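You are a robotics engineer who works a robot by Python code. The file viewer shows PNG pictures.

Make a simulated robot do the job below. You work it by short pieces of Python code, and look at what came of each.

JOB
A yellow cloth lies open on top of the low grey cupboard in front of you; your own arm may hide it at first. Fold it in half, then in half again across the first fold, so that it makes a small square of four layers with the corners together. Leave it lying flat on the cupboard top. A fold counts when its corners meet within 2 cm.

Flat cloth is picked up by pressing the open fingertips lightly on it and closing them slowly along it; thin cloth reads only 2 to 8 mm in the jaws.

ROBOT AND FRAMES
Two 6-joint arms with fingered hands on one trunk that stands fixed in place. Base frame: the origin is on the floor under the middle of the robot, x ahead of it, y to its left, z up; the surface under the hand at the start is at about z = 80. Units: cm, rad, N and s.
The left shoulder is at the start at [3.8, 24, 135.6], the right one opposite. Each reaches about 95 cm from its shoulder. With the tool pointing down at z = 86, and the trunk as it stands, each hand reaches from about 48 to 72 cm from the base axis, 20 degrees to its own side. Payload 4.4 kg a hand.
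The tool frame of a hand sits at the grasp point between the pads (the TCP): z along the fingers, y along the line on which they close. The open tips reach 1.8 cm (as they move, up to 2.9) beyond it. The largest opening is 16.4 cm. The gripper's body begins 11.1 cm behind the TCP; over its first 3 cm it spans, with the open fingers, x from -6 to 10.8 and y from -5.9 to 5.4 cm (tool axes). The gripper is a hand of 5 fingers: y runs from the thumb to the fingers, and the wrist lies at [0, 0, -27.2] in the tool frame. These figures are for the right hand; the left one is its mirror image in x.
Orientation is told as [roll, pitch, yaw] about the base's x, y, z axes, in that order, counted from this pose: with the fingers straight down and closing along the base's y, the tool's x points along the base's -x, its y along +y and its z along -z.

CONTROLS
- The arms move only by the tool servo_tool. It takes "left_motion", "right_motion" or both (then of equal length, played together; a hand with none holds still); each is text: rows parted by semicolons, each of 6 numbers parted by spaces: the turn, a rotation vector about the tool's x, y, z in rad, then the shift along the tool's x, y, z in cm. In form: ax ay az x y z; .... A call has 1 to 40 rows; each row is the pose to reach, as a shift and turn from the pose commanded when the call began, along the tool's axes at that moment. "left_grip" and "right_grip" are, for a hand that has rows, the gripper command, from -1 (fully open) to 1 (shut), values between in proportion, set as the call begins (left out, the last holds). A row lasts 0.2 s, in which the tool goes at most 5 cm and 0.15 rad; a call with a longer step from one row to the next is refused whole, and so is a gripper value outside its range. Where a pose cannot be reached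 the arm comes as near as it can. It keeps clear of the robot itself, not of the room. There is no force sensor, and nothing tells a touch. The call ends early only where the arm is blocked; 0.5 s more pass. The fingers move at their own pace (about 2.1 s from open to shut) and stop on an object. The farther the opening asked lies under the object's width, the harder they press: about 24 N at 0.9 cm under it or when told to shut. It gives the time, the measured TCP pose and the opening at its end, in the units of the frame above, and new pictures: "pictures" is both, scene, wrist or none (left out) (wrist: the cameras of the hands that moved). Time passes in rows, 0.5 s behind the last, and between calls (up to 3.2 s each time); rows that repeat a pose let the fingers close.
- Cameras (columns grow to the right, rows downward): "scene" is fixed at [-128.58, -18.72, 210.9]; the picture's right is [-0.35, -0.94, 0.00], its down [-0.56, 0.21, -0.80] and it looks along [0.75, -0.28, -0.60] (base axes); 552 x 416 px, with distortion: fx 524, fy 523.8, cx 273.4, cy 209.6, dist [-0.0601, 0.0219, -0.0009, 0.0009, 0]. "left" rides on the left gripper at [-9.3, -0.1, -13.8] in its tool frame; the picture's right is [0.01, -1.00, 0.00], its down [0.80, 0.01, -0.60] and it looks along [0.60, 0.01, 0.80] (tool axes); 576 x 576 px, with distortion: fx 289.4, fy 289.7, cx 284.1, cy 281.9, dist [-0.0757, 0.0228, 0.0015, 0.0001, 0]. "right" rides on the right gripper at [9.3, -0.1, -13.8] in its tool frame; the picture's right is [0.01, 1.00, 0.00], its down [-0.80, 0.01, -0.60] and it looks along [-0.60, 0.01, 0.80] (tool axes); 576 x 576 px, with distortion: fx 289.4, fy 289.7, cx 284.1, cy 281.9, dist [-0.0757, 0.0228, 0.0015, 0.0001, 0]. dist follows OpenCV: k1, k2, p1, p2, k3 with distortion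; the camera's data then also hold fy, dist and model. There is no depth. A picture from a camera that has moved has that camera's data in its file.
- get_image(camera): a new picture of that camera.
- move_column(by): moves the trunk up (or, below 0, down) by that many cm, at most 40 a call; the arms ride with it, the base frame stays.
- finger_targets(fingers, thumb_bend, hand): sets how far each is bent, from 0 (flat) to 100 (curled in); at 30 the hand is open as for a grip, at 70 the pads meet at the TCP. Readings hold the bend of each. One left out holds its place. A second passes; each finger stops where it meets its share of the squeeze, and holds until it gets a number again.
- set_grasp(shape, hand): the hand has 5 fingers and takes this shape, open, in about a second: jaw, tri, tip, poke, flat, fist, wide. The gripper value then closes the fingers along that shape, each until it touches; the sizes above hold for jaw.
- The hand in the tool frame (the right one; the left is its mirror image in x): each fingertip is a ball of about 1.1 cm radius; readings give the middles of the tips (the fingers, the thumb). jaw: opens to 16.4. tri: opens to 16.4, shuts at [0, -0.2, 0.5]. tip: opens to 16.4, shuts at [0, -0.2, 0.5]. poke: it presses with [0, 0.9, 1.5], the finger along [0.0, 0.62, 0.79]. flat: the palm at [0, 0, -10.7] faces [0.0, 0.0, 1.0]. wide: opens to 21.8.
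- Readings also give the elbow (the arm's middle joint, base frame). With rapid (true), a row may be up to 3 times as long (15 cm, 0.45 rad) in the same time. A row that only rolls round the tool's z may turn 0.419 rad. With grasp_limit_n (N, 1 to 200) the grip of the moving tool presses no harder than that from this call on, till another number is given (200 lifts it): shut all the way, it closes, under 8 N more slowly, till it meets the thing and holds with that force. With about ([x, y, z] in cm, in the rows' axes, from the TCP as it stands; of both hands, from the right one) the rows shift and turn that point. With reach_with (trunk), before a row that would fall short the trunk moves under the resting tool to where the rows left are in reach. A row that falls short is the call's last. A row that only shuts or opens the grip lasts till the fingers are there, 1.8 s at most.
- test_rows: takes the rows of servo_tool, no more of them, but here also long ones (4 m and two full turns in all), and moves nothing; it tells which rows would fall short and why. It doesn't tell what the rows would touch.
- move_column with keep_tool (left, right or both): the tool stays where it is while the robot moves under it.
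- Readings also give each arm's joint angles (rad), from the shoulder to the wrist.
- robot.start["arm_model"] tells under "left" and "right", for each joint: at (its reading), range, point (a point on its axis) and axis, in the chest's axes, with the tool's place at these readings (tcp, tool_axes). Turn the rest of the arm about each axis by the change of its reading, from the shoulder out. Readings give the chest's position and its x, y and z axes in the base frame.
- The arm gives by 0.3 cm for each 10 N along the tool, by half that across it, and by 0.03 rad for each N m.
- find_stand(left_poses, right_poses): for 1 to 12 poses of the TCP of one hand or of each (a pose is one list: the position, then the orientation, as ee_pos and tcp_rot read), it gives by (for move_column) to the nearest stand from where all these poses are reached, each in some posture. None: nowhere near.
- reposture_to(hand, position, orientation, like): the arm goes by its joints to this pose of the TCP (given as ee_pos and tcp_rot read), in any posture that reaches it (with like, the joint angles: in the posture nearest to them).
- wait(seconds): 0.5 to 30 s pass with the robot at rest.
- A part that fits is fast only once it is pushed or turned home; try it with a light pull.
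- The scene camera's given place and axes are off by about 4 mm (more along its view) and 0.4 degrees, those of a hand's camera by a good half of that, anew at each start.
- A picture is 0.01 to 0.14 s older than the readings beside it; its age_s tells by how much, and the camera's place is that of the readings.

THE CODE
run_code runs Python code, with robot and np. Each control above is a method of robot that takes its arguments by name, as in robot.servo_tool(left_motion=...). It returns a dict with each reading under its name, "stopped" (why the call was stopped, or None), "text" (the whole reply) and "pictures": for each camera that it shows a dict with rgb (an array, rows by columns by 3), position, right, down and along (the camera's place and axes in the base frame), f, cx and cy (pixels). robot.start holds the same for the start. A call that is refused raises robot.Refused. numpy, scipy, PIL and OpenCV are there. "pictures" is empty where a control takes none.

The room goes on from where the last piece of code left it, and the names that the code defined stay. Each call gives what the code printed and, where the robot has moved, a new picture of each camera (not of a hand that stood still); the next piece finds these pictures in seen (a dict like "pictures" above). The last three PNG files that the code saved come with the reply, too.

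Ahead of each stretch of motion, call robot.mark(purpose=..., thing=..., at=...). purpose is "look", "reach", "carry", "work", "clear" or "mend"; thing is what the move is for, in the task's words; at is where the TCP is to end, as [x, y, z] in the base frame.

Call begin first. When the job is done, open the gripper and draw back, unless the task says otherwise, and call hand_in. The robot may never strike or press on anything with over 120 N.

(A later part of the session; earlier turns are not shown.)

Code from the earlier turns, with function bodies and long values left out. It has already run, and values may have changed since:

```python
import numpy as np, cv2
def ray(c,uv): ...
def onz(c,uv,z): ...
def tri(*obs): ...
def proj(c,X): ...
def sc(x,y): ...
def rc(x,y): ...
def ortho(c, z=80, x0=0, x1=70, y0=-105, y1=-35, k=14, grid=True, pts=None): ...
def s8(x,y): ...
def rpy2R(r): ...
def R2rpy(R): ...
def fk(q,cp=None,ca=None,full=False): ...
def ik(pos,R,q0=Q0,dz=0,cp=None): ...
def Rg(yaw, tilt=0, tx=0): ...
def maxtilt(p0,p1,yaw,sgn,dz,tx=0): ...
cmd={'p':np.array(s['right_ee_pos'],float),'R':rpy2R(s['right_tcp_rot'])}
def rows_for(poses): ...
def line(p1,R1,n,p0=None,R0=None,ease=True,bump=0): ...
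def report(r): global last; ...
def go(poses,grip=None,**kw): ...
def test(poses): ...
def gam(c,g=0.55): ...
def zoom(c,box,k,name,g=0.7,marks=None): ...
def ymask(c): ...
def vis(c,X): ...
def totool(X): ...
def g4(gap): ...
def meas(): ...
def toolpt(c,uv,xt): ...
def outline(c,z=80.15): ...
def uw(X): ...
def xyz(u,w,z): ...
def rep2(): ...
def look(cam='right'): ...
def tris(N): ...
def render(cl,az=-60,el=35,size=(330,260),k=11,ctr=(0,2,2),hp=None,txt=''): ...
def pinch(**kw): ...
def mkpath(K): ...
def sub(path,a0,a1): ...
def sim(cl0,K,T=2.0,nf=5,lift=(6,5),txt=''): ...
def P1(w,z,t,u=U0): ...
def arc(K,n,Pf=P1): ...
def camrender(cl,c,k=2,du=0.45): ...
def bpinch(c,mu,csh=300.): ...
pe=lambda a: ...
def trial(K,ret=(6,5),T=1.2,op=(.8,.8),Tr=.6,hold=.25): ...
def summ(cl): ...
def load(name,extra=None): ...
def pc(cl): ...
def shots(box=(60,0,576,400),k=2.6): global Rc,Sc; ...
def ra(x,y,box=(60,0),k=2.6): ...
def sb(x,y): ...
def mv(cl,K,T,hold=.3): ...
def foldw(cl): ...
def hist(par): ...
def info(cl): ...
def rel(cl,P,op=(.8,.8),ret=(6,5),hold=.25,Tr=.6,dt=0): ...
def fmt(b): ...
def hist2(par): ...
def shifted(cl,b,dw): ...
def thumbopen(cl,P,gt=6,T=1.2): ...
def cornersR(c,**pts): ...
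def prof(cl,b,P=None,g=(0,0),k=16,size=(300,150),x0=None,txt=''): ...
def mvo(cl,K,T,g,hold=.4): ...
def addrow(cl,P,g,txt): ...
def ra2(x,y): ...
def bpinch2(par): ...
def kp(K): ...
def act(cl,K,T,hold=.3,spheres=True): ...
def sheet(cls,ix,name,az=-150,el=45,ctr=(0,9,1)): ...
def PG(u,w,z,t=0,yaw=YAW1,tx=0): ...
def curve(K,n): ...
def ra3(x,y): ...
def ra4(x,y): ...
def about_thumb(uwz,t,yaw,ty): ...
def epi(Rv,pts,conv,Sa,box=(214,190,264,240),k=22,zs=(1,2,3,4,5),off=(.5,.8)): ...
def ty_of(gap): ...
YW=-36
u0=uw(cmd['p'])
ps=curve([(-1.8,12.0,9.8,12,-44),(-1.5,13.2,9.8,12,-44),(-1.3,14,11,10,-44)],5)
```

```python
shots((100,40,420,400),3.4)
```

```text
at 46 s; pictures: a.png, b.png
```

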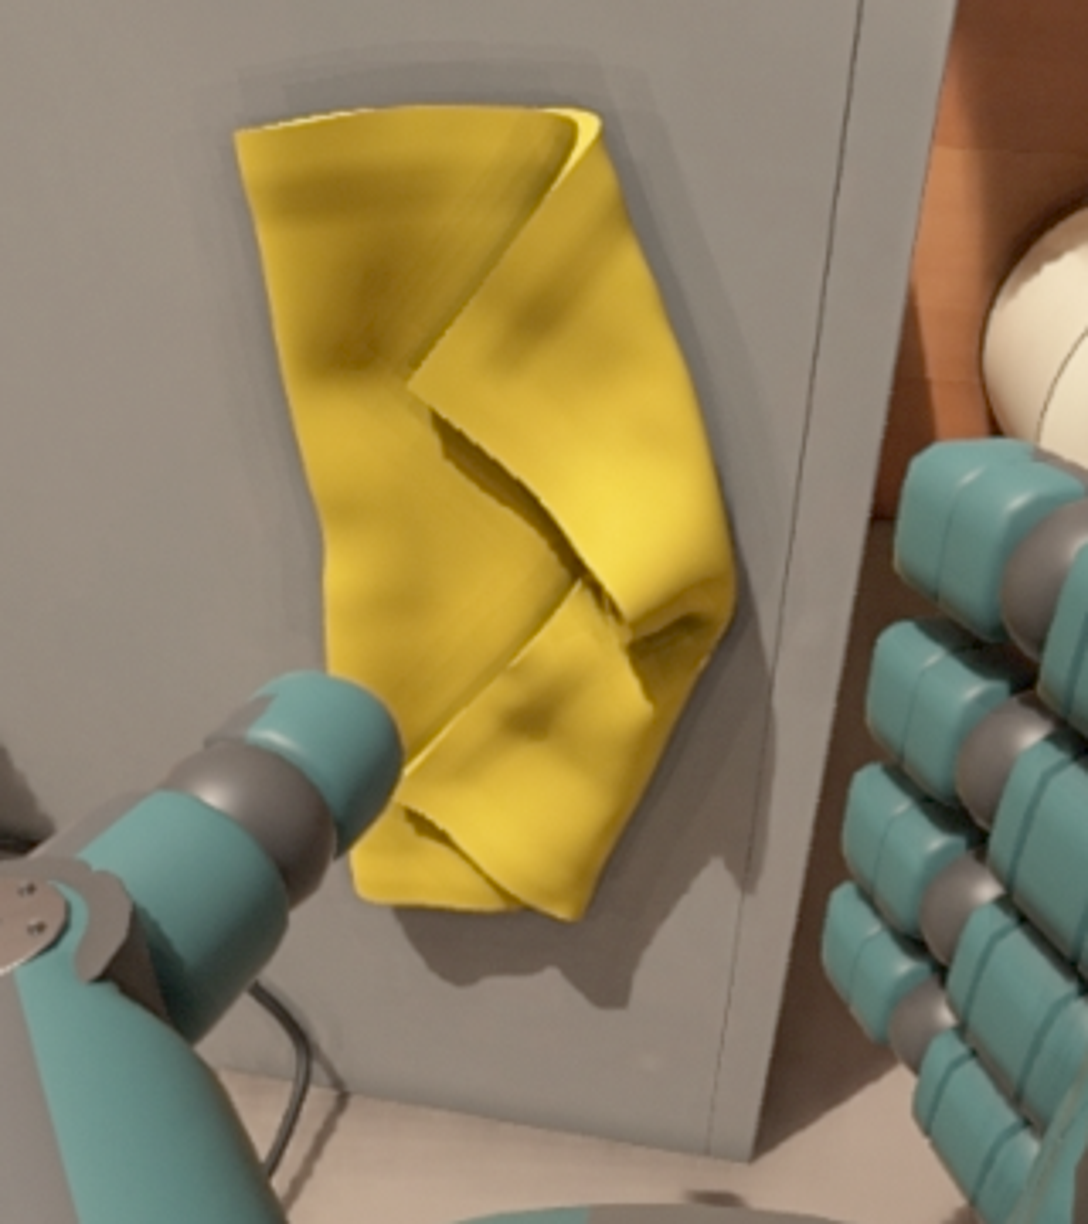

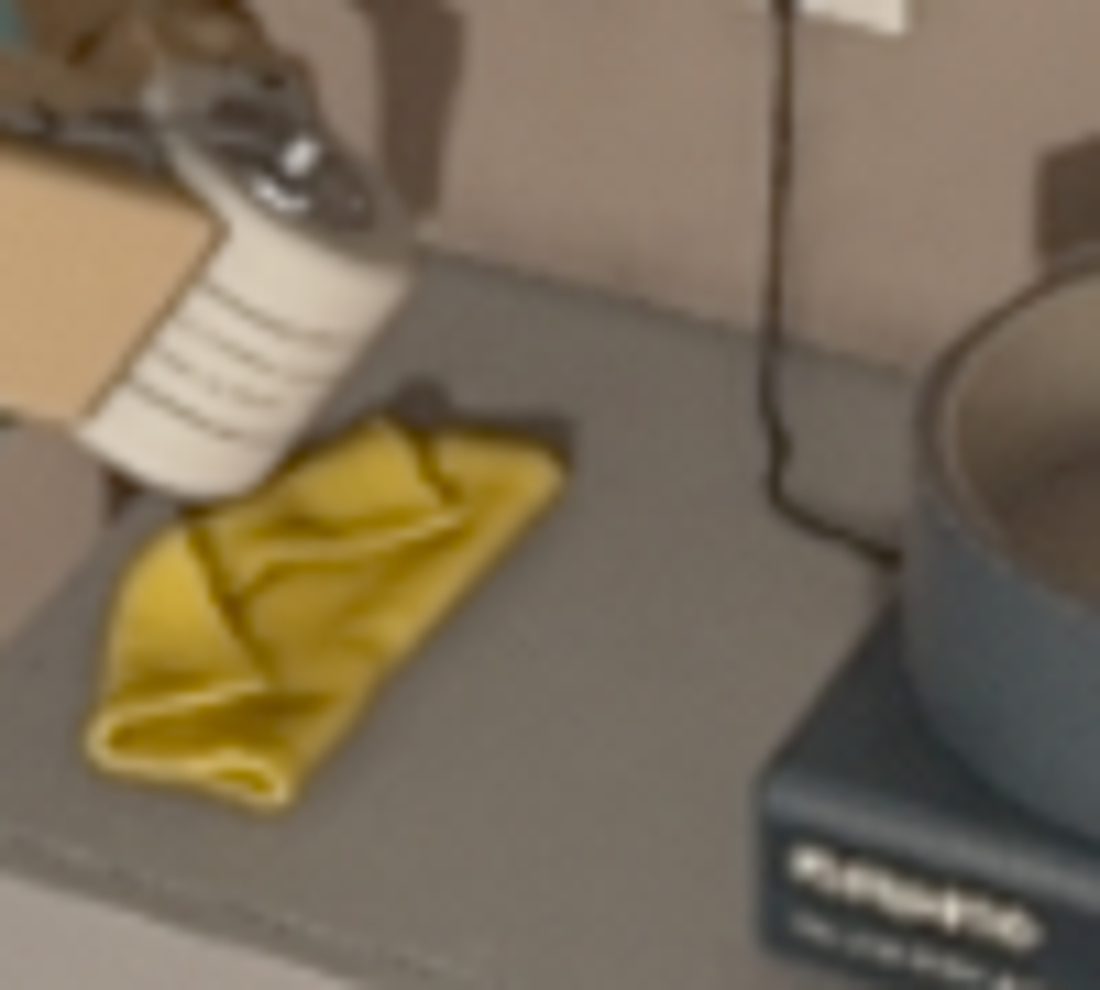

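```python
import inspect
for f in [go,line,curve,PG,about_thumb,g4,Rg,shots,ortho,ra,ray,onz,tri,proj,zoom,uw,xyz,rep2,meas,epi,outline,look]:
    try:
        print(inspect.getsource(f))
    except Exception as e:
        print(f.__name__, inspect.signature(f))
Rc=look('right'); Sc=look('scene')
from PIL import Image
Image.fromarray(Rc['rgb']).resize((1152,1152),Image.LANCZOS).save('a.png')
Image.fromarray(Sc['rgb']).resize((1104,832),Image.LANCZOS).save('b.png')
```

```text
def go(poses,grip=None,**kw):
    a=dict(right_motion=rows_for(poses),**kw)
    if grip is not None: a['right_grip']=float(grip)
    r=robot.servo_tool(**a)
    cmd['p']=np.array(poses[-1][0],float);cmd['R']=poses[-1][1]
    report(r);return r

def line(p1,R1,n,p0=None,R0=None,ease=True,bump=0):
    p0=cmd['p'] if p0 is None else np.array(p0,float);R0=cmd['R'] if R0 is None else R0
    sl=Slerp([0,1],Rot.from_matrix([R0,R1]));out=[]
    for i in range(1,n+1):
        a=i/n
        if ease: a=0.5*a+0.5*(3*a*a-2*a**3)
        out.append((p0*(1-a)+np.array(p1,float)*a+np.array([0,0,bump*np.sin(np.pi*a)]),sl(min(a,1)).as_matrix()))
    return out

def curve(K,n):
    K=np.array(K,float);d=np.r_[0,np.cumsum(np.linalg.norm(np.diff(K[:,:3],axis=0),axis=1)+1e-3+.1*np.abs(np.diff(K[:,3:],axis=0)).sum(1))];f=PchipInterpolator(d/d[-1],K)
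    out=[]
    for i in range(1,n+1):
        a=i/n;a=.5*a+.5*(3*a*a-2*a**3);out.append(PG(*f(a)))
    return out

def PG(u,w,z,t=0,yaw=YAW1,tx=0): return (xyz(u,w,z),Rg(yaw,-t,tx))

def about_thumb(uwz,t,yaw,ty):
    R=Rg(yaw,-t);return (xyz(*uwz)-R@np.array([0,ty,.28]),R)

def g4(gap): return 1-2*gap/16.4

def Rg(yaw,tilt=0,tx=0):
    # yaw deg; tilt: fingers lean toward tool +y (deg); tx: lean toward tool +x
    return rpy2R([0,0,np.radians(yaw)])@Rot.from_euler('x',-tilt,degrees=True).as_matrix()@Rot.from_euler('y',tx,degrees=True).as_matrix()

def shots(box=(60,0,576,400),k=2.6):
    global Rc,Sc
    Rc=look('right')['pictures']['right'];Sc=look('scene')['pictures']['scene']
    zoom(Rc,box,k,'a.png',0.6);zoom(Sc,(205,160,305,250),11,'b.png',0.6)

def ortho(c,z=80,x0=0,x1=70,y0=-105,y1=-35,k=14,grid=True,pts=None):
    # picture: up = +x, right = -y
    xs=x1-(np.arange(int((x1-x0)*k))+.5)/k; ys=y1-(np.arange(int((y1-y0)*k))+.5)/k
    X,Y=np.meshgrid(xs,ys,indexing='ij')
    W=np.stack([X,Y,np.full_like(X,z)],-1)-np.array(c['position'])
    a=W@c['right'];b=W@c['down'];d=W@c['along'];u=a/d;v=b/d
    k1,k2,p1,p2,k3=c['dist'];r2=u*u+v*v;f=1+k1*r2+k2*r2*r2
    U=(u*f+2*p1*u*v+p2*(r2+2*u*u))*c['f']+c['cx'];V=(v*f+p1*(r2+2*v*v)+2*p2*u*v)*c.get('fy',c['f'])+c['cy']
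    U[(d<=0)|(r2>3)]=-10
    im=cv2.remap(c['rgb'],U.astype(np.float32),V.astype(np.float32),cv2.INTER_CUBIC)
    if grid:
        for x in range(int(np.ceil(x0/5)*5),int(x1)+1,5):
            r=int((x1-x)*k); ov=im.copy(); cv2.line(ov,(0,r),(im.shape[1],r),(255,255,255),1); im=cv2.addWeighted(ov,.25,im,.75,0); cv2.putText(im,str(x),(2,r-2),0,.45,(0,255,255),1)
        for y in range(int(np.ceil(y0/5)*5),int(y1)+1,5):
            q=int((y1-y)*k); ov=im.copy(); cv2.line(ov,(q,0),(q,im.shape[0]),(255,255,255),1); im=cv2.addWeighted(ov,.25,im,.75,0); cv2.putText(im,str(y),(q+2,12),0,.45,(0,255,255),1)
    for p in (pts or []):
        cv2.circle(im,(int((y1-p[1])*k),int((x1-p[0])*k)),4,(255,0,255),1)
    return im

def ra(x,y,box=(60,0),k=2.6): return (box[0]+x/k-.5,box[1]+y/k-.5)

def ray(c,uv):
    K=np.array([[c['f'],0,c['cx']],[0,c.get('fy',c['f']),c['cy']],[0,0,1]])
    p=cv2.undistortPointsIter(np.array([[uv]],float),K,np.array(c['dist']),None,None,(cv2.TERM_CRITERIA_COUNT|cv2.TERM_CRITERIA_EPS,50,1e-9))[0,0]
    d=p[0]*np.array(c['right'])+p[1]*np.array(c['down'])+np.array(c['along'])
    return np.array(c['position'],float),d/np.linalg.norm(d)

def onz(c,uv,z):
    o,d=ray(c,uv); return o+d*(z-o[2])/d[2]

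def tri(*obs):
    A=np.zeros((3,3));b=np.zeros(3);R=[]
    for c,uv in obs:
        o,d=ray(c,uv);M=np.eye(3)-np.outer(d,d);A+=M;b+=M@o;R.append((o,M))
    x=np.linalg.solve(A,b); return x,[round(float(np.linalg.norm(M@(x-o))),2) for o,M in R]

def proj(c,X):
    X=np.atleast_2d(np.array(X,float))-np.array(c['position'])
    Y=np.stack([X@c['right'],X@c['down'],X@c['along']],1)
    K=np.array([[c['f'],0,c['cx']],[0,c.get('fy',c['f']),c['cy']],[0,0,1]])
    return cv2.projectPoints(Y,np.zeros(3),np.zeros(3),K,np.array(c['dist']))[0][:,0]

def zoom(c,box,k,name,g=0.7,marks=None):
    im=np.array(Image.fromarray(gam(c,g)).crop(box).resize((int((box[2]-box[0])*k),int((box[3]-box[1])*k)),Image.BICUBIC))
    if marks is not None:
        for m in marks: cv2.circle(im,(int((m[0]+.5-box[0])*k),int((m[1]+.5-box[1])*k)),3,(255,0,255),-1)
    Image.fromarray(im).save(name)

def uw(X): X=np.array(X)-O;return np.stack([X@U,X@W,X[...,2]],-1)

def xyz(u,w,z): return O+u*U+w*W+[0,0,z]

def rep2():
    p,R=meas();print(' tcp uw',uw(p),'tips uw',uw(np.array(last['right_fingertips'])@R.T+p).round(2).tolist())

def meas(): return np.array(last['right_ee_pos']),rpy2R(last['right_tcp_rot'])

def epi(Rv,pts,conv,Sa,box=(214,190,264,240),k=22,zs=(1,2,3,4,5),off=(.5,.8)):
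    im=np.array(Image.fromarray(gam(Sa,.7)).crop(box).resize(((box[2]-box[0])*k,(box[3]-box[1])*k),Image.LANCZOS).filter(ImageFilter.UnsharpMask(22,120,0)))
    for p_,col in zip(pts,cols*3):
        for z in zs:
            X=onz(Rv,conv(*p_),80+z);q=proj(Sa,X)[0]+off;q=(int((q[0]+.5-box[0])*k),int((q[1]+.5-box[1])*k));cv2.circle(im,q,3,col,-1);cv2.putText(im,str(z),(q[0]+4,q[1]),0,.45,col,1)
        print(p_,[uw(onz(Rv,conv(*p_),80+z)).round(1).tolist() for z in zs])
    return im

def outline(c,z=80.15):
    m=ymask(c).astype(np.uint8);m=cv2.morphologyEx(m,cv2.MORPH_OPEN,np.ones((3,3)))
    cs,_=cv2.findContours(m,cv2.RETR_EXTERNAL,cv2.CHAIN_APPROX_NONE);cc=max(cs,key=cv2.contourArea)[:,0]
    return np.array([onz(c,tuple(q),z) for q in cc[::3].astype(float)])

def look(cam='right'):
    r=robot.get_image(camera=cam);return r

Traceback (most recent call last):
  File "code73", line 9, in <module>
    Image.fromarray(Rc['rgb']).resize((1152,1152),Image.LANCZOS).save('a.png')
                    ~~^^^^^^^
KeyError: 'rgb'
at 46 s; pictures: none, as the robot has not moved
```

```python
shots((100,40,476,380),3.0)
Image.fromarray(Rc['rgb']).resize((1152,1152),Image.LANCZOS).save('c.png')
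print(Rc['position'],Rc['along'],Sc['position'])
```

```text
[ 34.79 -48.74 104.18] [ 0.34 -0.52 -0.78] [-128.58  -18.72  210.9 ]
at 46 s; pictures: a.png, b.png, c.png
```

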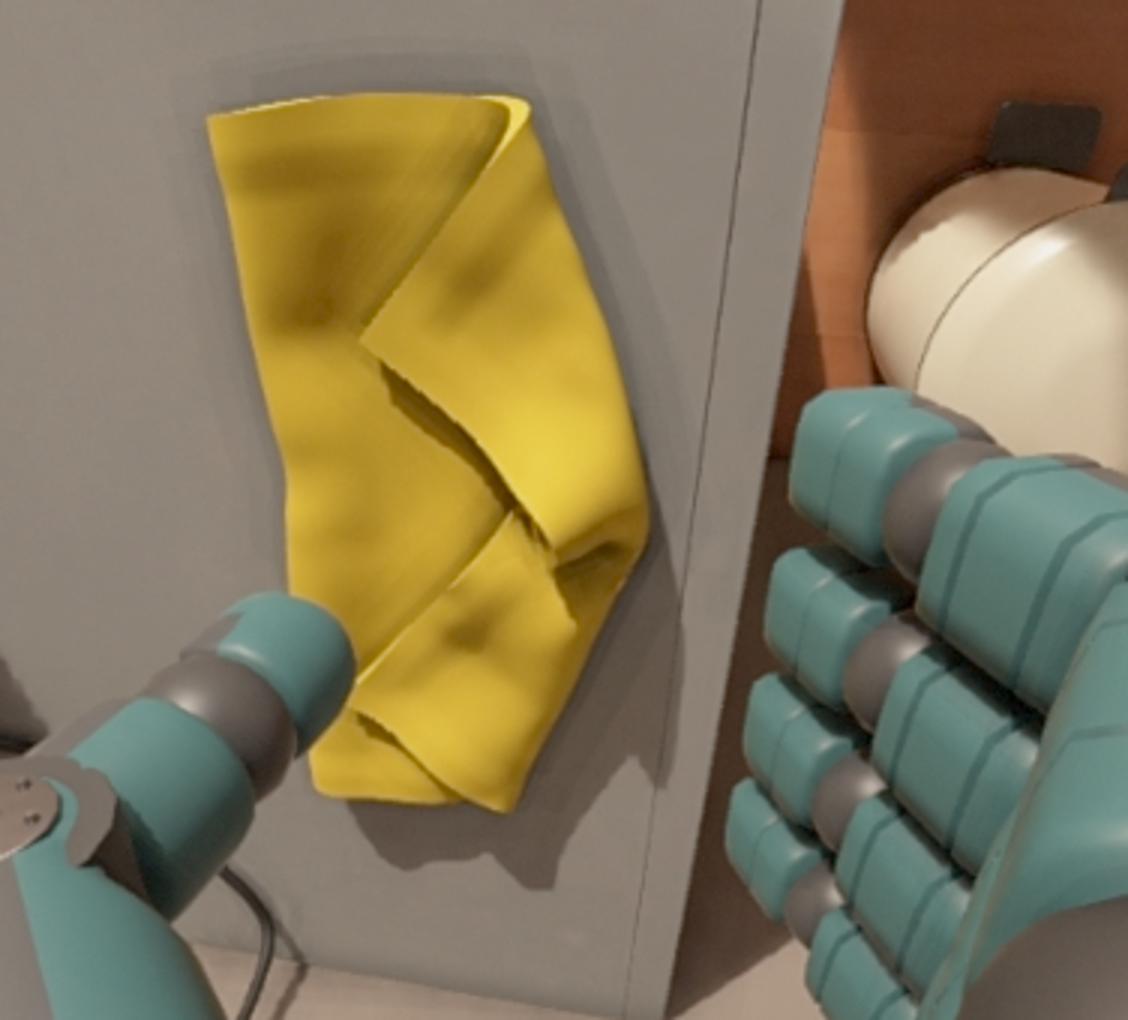

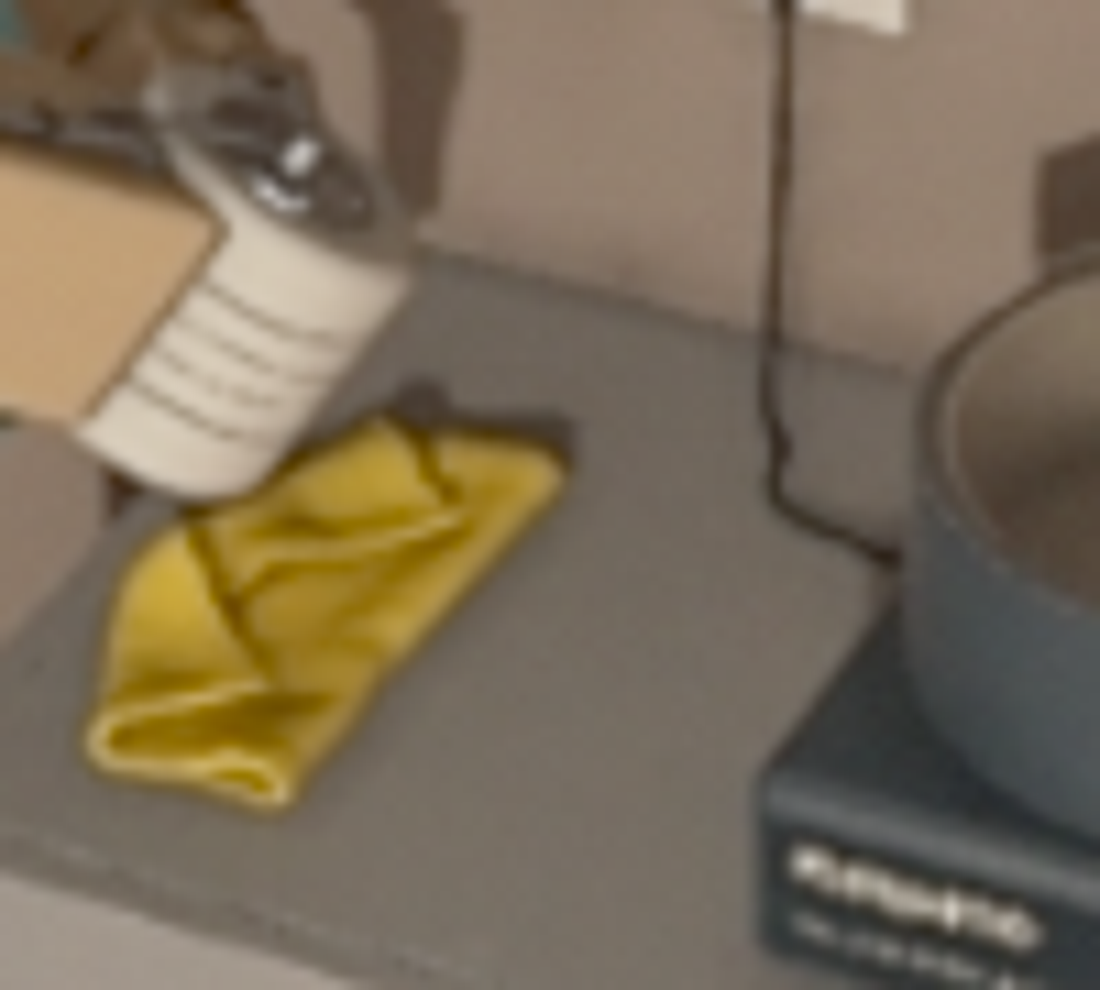

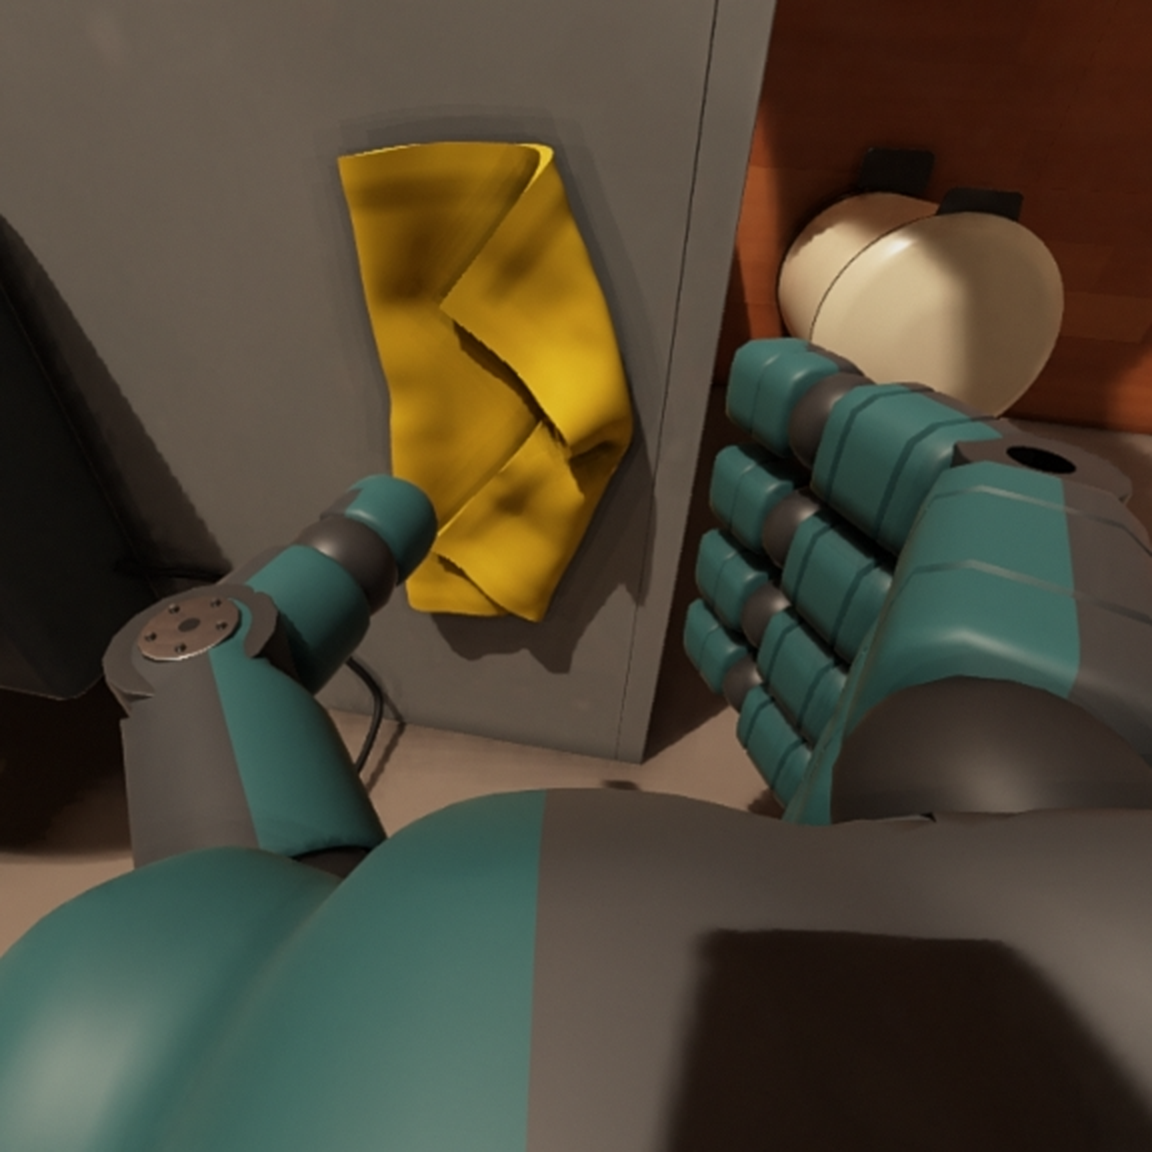

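```python
U=np.array([1,-1,0])/2**.5;W=np.array([1,1,0])/2**.5
O=75*U+(-11.6/2**.5)*W+np.array([0,0,80.])   # w=0 on the cupboard's left edge, u=0 20 cm behind the front edge
print(O, 'tcp',uw(meas()[0]))
def ouw(c,z=80.2,u0=-20,u1=20,w0=-30,w1=6,k=28,g=.7,pts=None,step=2):
    # picture: down=+u (far), right=+w  (as the hand camera sees it)
    us=u0+(np.arange(int((u1-u0)*k))+.5)/k; ws=w0+(np.arange(int((w1-w0)*k))+.5)/k
    A,B=np.meshgrid(us,ws,indexing='ij')
    P=O+A[...,None]*U+B[...,None]*W+np.array([0,0,z-80])-np.array(c['position'])
    a=P@c['right'];b=P@c['down'];d=P@c['along'];u=a/d;v=b/d
    k1,k2,p1,p2,k3=c['dist'];r2=u*u+v*v;f=1+k1*r2+k2*r2*r2
    UU=(u*f+2*p1*u*v+p2*(r2+2*u*u))*c['f']+c['cx'];V=(v*f+p1*(r2+2*v*v)+2*p2*u*v)*c.get('fy',c['f'])+c['cy']
    UU[(d<=0)|(r2>3)]=-10
    im=cv2.remap(gam(c,g),UU.astype(np.float32),V.astype(np.float32),cv2.INTER_CUBIC)
    ov=im.copy()
    for x in range(int(np.ceil(u0/step)*step),int(u1)+1,step): cv2.line(ov,(0,int((x-u0)*k)),(im.shape[1],int((x-u0)*k)),(255,255,255),1)
    for y in range(int(np.ceil(w0/step)*step),int(w1)+1,step): cv2.line(ov,(int((y-w0)*k),0),(int((y-w0)*k),im.shape[0]),(255,255,255),1)
    im=cv2.addWeighted(ov,.18,im,.82,0)
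    for x in range(int(np.ceil(u0/step)*step),int(u1)+1,step): cv2.putText(im,str(x),(2,int((x-u0)*k)-2),0,.45,(0,255,255),1)
    for y in range(int(np.ceil(w0/step)*step),int(w1)+1,step): cv2.putText(im,str(y),(int((y-w0)*k)+2,12),0,.45,(0,255,255),1)
    for p in (pts or []): cv2.circle(im,(int((p[1]-w0)*k),int((p[0]-u0)*k)),4,(255,0,255),1)
    return im
Image.fromarray(ouw(Rc,80.1)).save('a.png')
ra5=lambda x,y: ra(x,y,(100,40),3.0)
for n,h,s in [('D',(362,342),(268,684)),('C',(352,707),(463,520)),('fold near',(208,120),(287,797)),('fold far',(316,785),(567,462)),('2nd near',(528,108),(88,745)),('2nd far',(510,810),(385,418)),('rim',(512,513),(240,590))]:
    X,e=tri((Rc,ra5(*h)),(Sc,sb(*s)));print(n,uw(X).round(1),e)
```

```text
[ 47.23 -58.83  80.  ] tcp [-6.33 -3.87 10.7 ]
D [-10.  -11.    1.1] [0.19, 0.19]
C [  2.6 -12.7   0.8] [0.04, 0.04]
fold near [-15.1 -14.6   0.9] [0.12, 0.12]
fold far [  7.  -14.8   0.8] [0.35, 0.35]
2nd near [-15.4  -6.6   0.9] [0.15, 0.15]
2nd far [ 6.8 -7.   0.8] [0.32, 0.32]
rim [-5.2 -7.   0.8] [0.33, 0.33]
at 46 s; pictures: a.png
```

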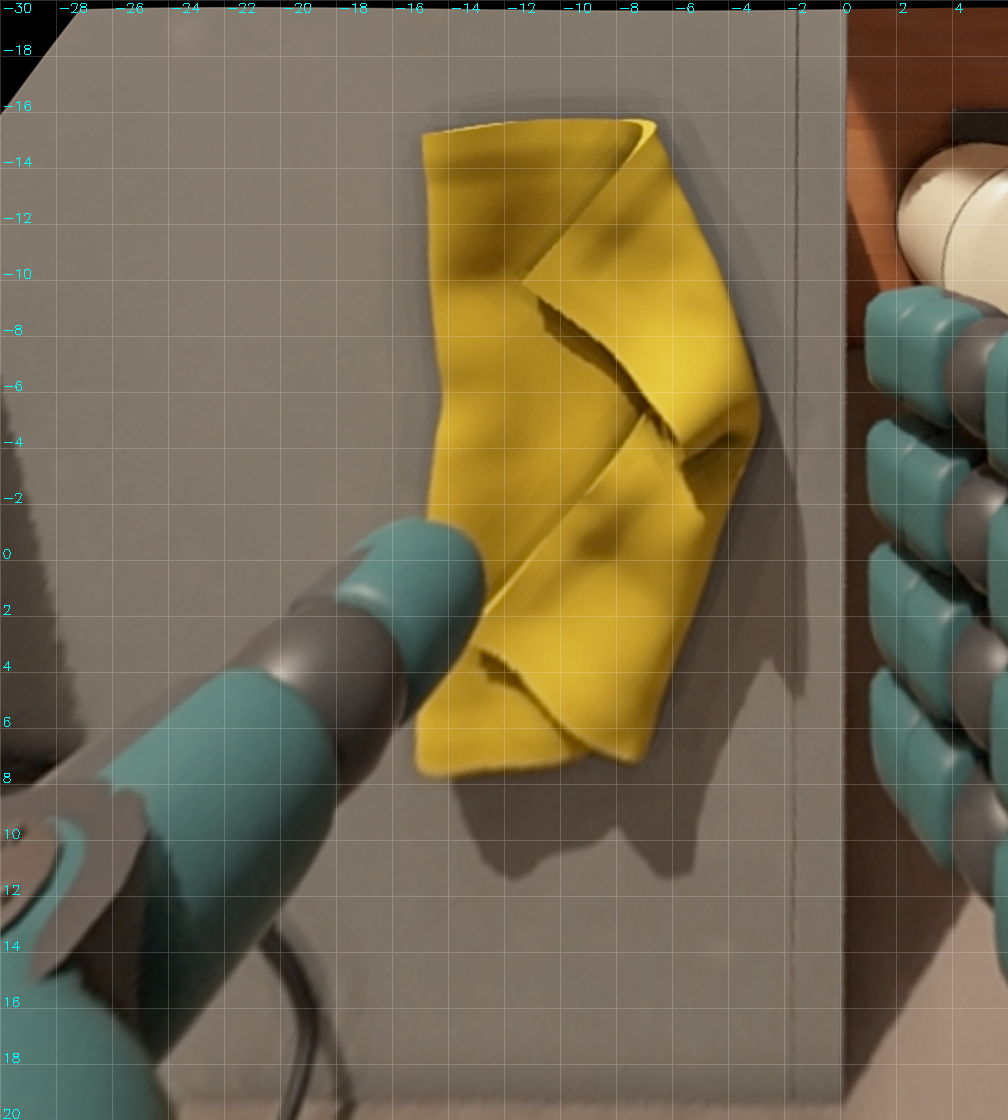

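```python
YAW=-45
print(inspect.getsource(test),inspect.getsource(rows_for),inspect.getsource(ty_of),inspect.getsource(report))
print('cmd',uw(cmd['p']))
p1,R1=about_thumb((-4.25,-12.25,2.1),0,YAW,ty_of(12))
p2,R2=about_thumb((-4.25,-1.2,2.1),0,YAW,ty_of(12))
print(uw(p1),uw(p2))
test(line(p1,R1,6)+line(p2,R2,8,p0=p1,R0=R1))
Image.fromarray(gam(Sc,.8)).resize((1104,832),Image.LANCZOS).save('b.png')
```

```text
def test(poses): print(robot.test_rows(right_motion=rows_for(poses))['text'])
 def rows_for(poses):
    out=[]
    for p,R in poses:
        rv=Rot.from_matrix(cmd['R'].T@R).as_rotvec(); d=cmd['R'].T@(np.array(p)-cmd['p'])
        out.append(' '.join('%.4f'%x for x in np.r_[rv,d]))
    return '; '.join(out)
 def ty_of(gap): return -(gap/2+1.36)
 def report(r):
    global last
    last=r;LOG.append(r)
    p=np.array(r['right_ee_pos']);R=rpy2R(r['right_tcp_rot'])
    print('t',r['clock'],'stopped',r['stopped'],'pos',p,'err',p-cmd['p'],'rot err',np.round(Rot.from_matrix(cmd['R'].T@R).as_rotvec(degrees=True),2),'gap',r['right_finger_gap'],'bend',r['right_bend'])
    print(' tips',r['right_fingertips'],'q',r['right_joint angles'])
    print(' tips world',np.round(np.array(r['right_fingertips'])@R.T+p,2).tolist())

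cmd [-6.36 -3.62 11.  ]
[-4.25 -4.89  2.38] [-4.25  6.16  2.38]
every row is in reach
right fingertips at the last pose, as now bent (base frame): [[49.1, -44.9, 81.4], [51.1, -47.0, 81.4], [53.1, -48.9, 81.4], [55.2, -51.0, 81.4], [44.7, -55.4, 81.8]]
at 46 s; pictures: scene, b.png
```

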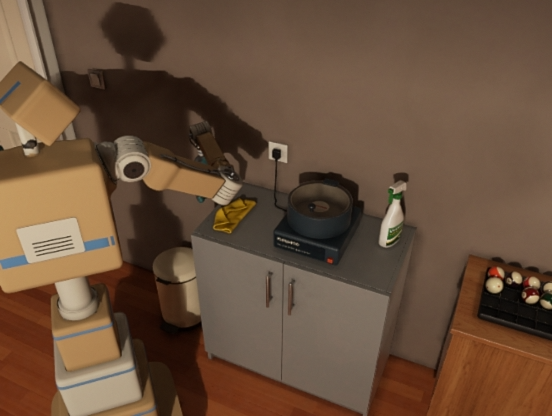

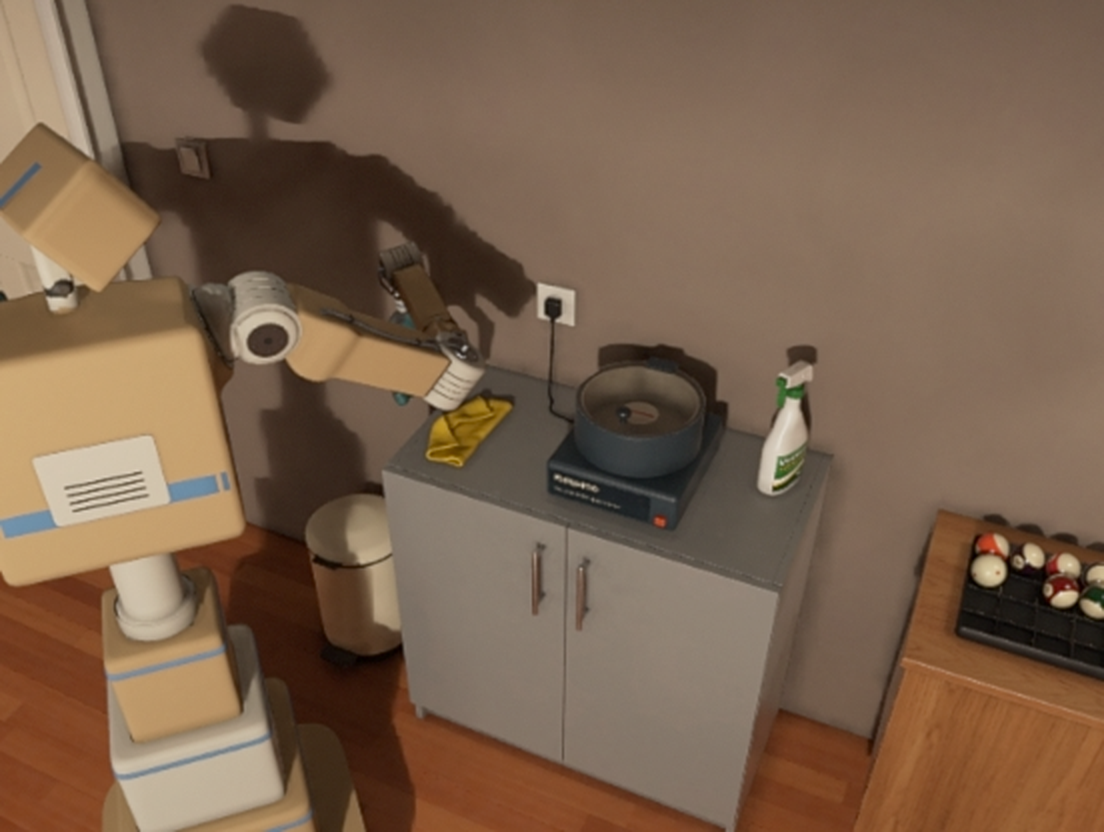

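```python
p1,R1=about_thumb((-4.25,-12.1,2.15),0,YAW,ty_of(12))
robot.mark(purpose='mend',thing='yellow cloth',at=p1.round(1).tolist())
pa=p1+np.array([0,0,2.0])
go(line(pa,R1,5)+[(p1+np.array([0,0,z]),R1) for z in (1.0,.35,0)],grip=g4(12));rep2()
shots((60,0,576,460),2.2)
```

```text
t 48.2 stopped None pos [ 40.78 -59.22  82.3 ] err [-0.1  -0.04 -0.13] rot err [ 0.52 -0.34 -0.19] gap 12.15 bend [41.0, 41.0]
 tips [[4.41, 7.15, 0.7], [1.38, 7.08, 0.64], [-1.39, 7.11, 0.65], [-4.34, 7.12, 0.64], [0.0, -7.43, 0.29]] q [0.105, 0.899, 0.0, 1.347, -2.257, 1.52, 2.208]
 tips world [[42.69, -51.05, 81.51], [44.79, -53.23, 81.59], [46.78, -55.16, 81.59], [48.88, -57.23, 81.62], [35.54, -64.49, 82.08]]
 tcp uw [-4.29 -4.84  2.3 ] tips uw [[-8.72, 2.29, 1.51], [-5.69, 2.23, 1.59], [-2.92, 2.27, 1.59], [0.03, 2.29, 1.62], [-4.26, -12.27, 2.08]]
at 48 s; pictures: scene, right, a.png, b.png
```

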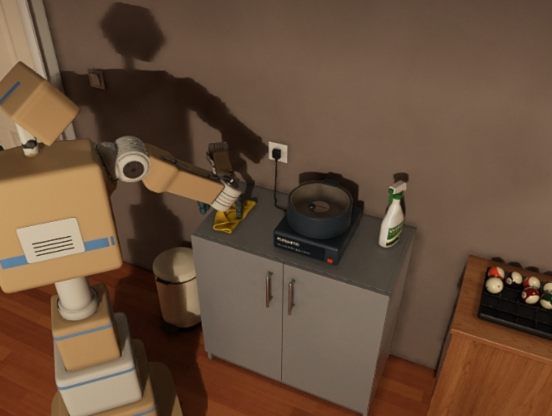

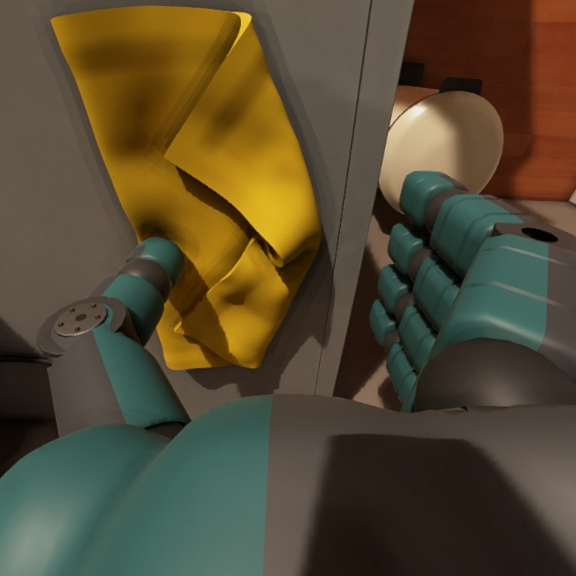

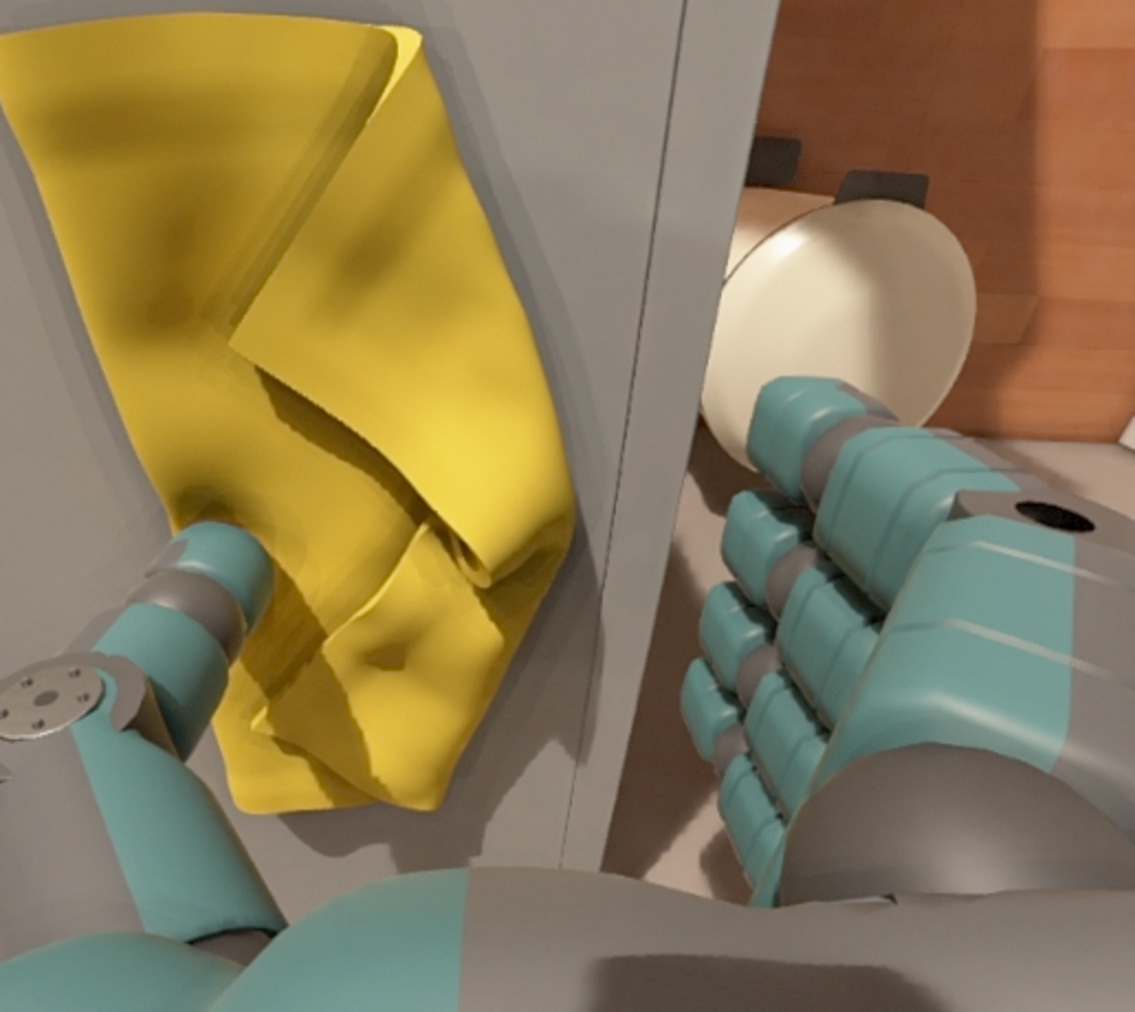

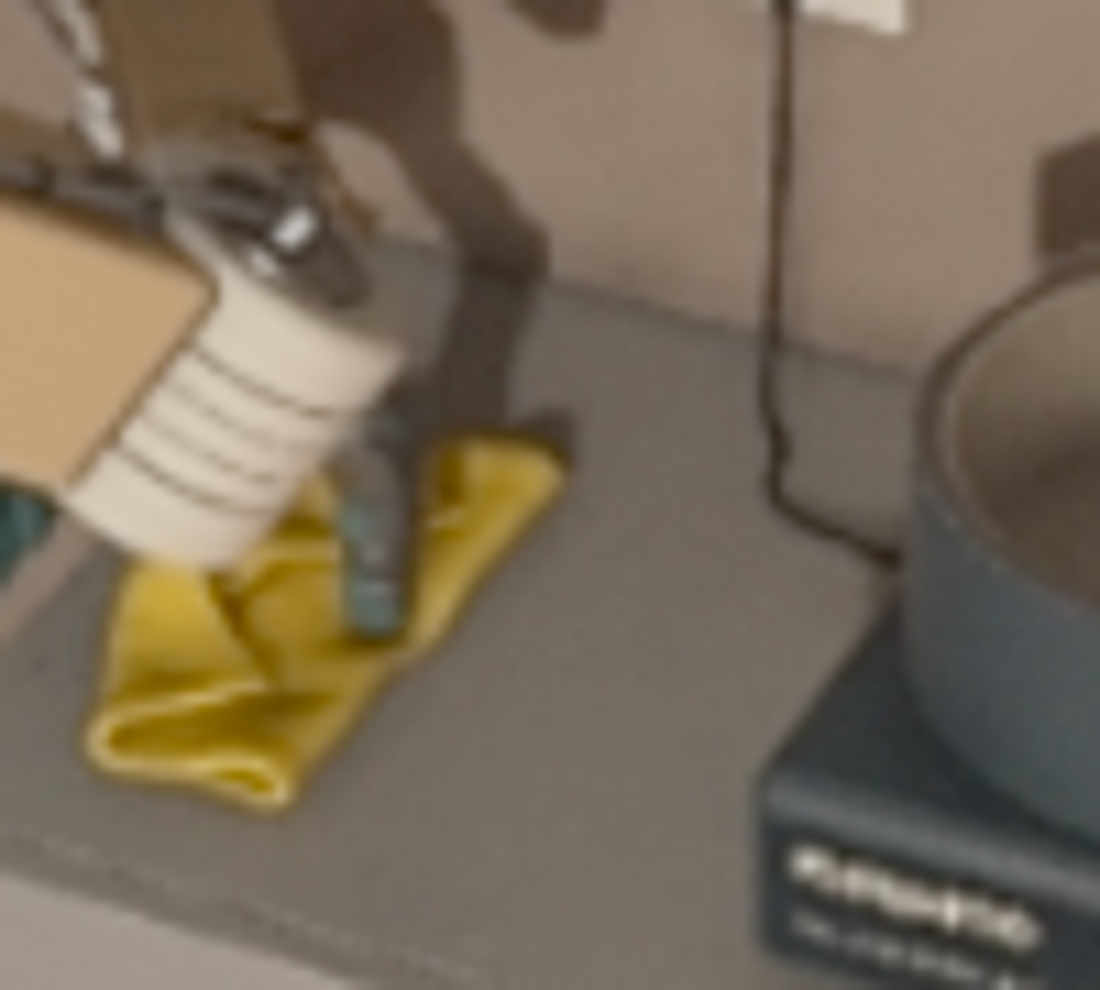

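```python
R48=Rc
p2,R2=about_thumb((-4.25,-2.0,2.03),0,YAW,ty_of(12))
robot.mark(purpose='mend',thing='yellow cloth',at=p2.round(1).tolist())
ps=line(p2,R2,9)
ps=[(np.r_[p[:2],p2[2]],R) for p,R in ps]
go(ps);rep2()
shots((60,0,576,460),2.2);zoom(Sc,(185,160,285,250),11,'b.png',.6)
```

```text
t 50.3 stopped None pos [ 47.88 -52.17  82.16] err [-0.14 -0.13 -0.15] rot err [ 0.69 -0.4  -0.36] gap 12.2 bend [41.0, 41.0]
 tips [[4.41, 7.15, 0.7], [1.38, 7.08, 0.64], [-1.39, 7.11, 0.65], [-4.34, 7.12, 0.64], [-0.05, -7.42, 0.4]] q [0.293, 0.71, 0.0, 1.292, -2.464, 1.628, 2.255]
 tips world [[49.76, -43.99, 81.34], [51.87, -46.17, 81.43], [53.86, -48.1, 81.43], [55.97, -50.16, 81.47], [42.7, -57.49, 81.85]]
 tcp uw [-4.25  5.17  2.16] tips uw [[-8.7, 12.28, 1.34], [-5.67, 12.23, 1.43], [-2.9, 12.28, 1.43], [0.05, 12.31, 1.47], [-4.15, -2.25, 1.85]]
at 51 s; pictures: scene, right, a.png, b.png
```

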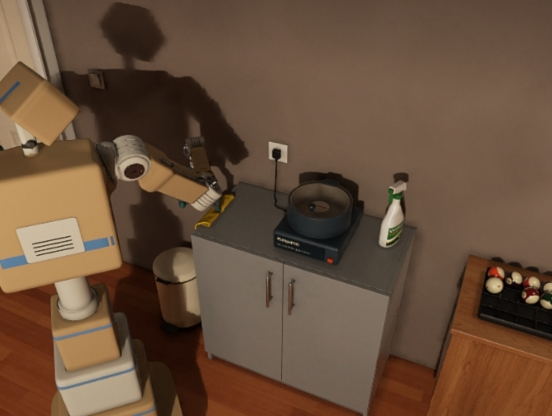

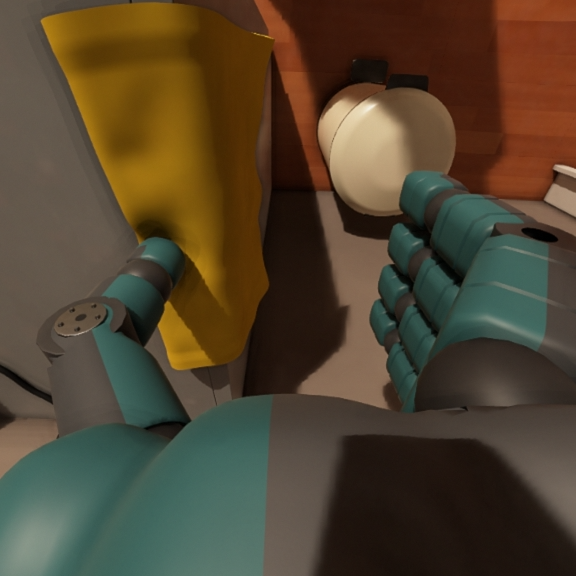

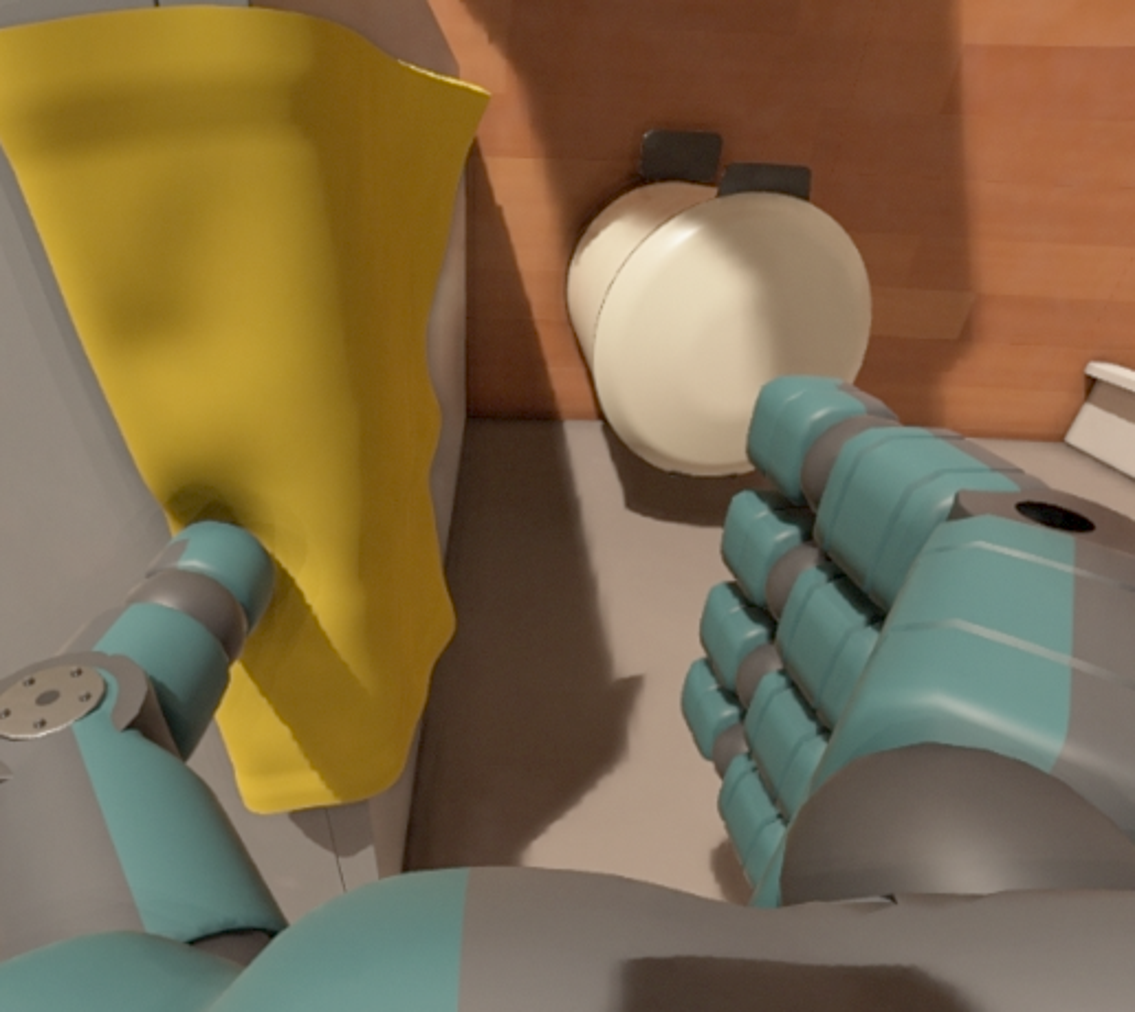

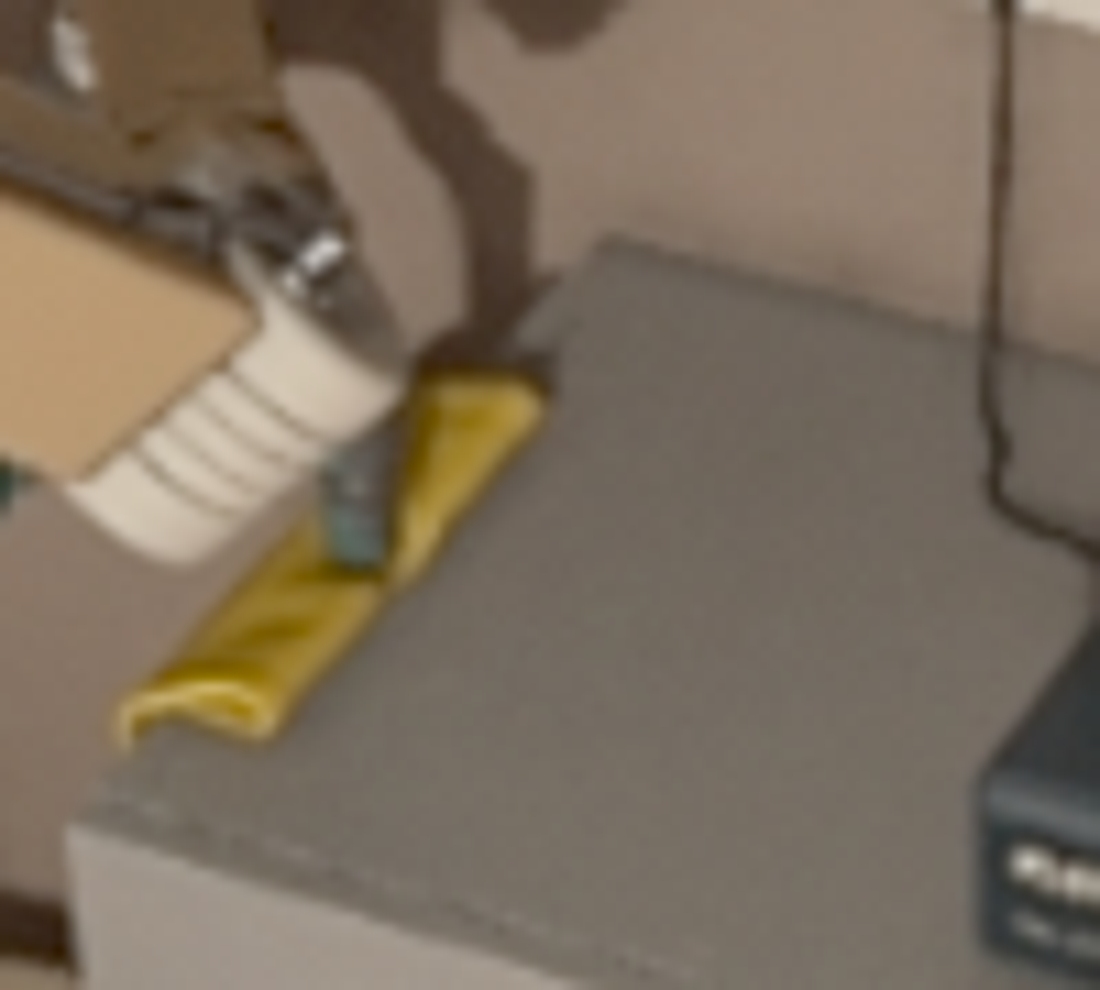

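```python
p3,R3=about_thumb((-4.25,-13.9,2.03),0,YAW,ty_of(12))
robot.mark(purpose='mend',thing='yellow cloth',at=p3.round(1).tolist())
go(line(p3,R3,10));rep2()
shots((0,0,516,460),2.2)
Image.fromarray(ouw(Rc,80.3,u0=-19,u1=11,w0=-22,w1=6,k=36)).save('c.png')
```

```text
t 53.6 stopped None pos [ 39.71 -60.54  82.22] err [ 0.11 -0.09 -0.09] rot err [ 0.46 -0.4  -0.31] gap 12.18 bend [41.0, 41.0]
 tips [[4.41, 7.15, 0.7], [1.38, 7.08, 0.64], [-1.39, 7.11, 0.65], [-4.34, 7.12, 0.64], [0.0, -7.5, 0.36]] q [0.073, 0.93, 0.0, 1.349, -2.222, 1.496, 2.196]
 tips world [[41.6, -52.36, 81.43], [43.71, -54.54, 81.51], [45.7, -56.47, 81.52], [47.8, -58.54, 81.55], [34.44, -65.88, 81.92]]
 tcp uw [-4.11 -6.53  2.22] tips uw [[-8.56, 0.59, 1.43], [-5.53, 0.54, 1.51], [-2.76, 0.59, 1.52], [0.19, 0.61, 1.55], [-4.07, -14.03, 1.92]]
at 54 s; pictures: scene, right, a.png, b.png, c.png
```

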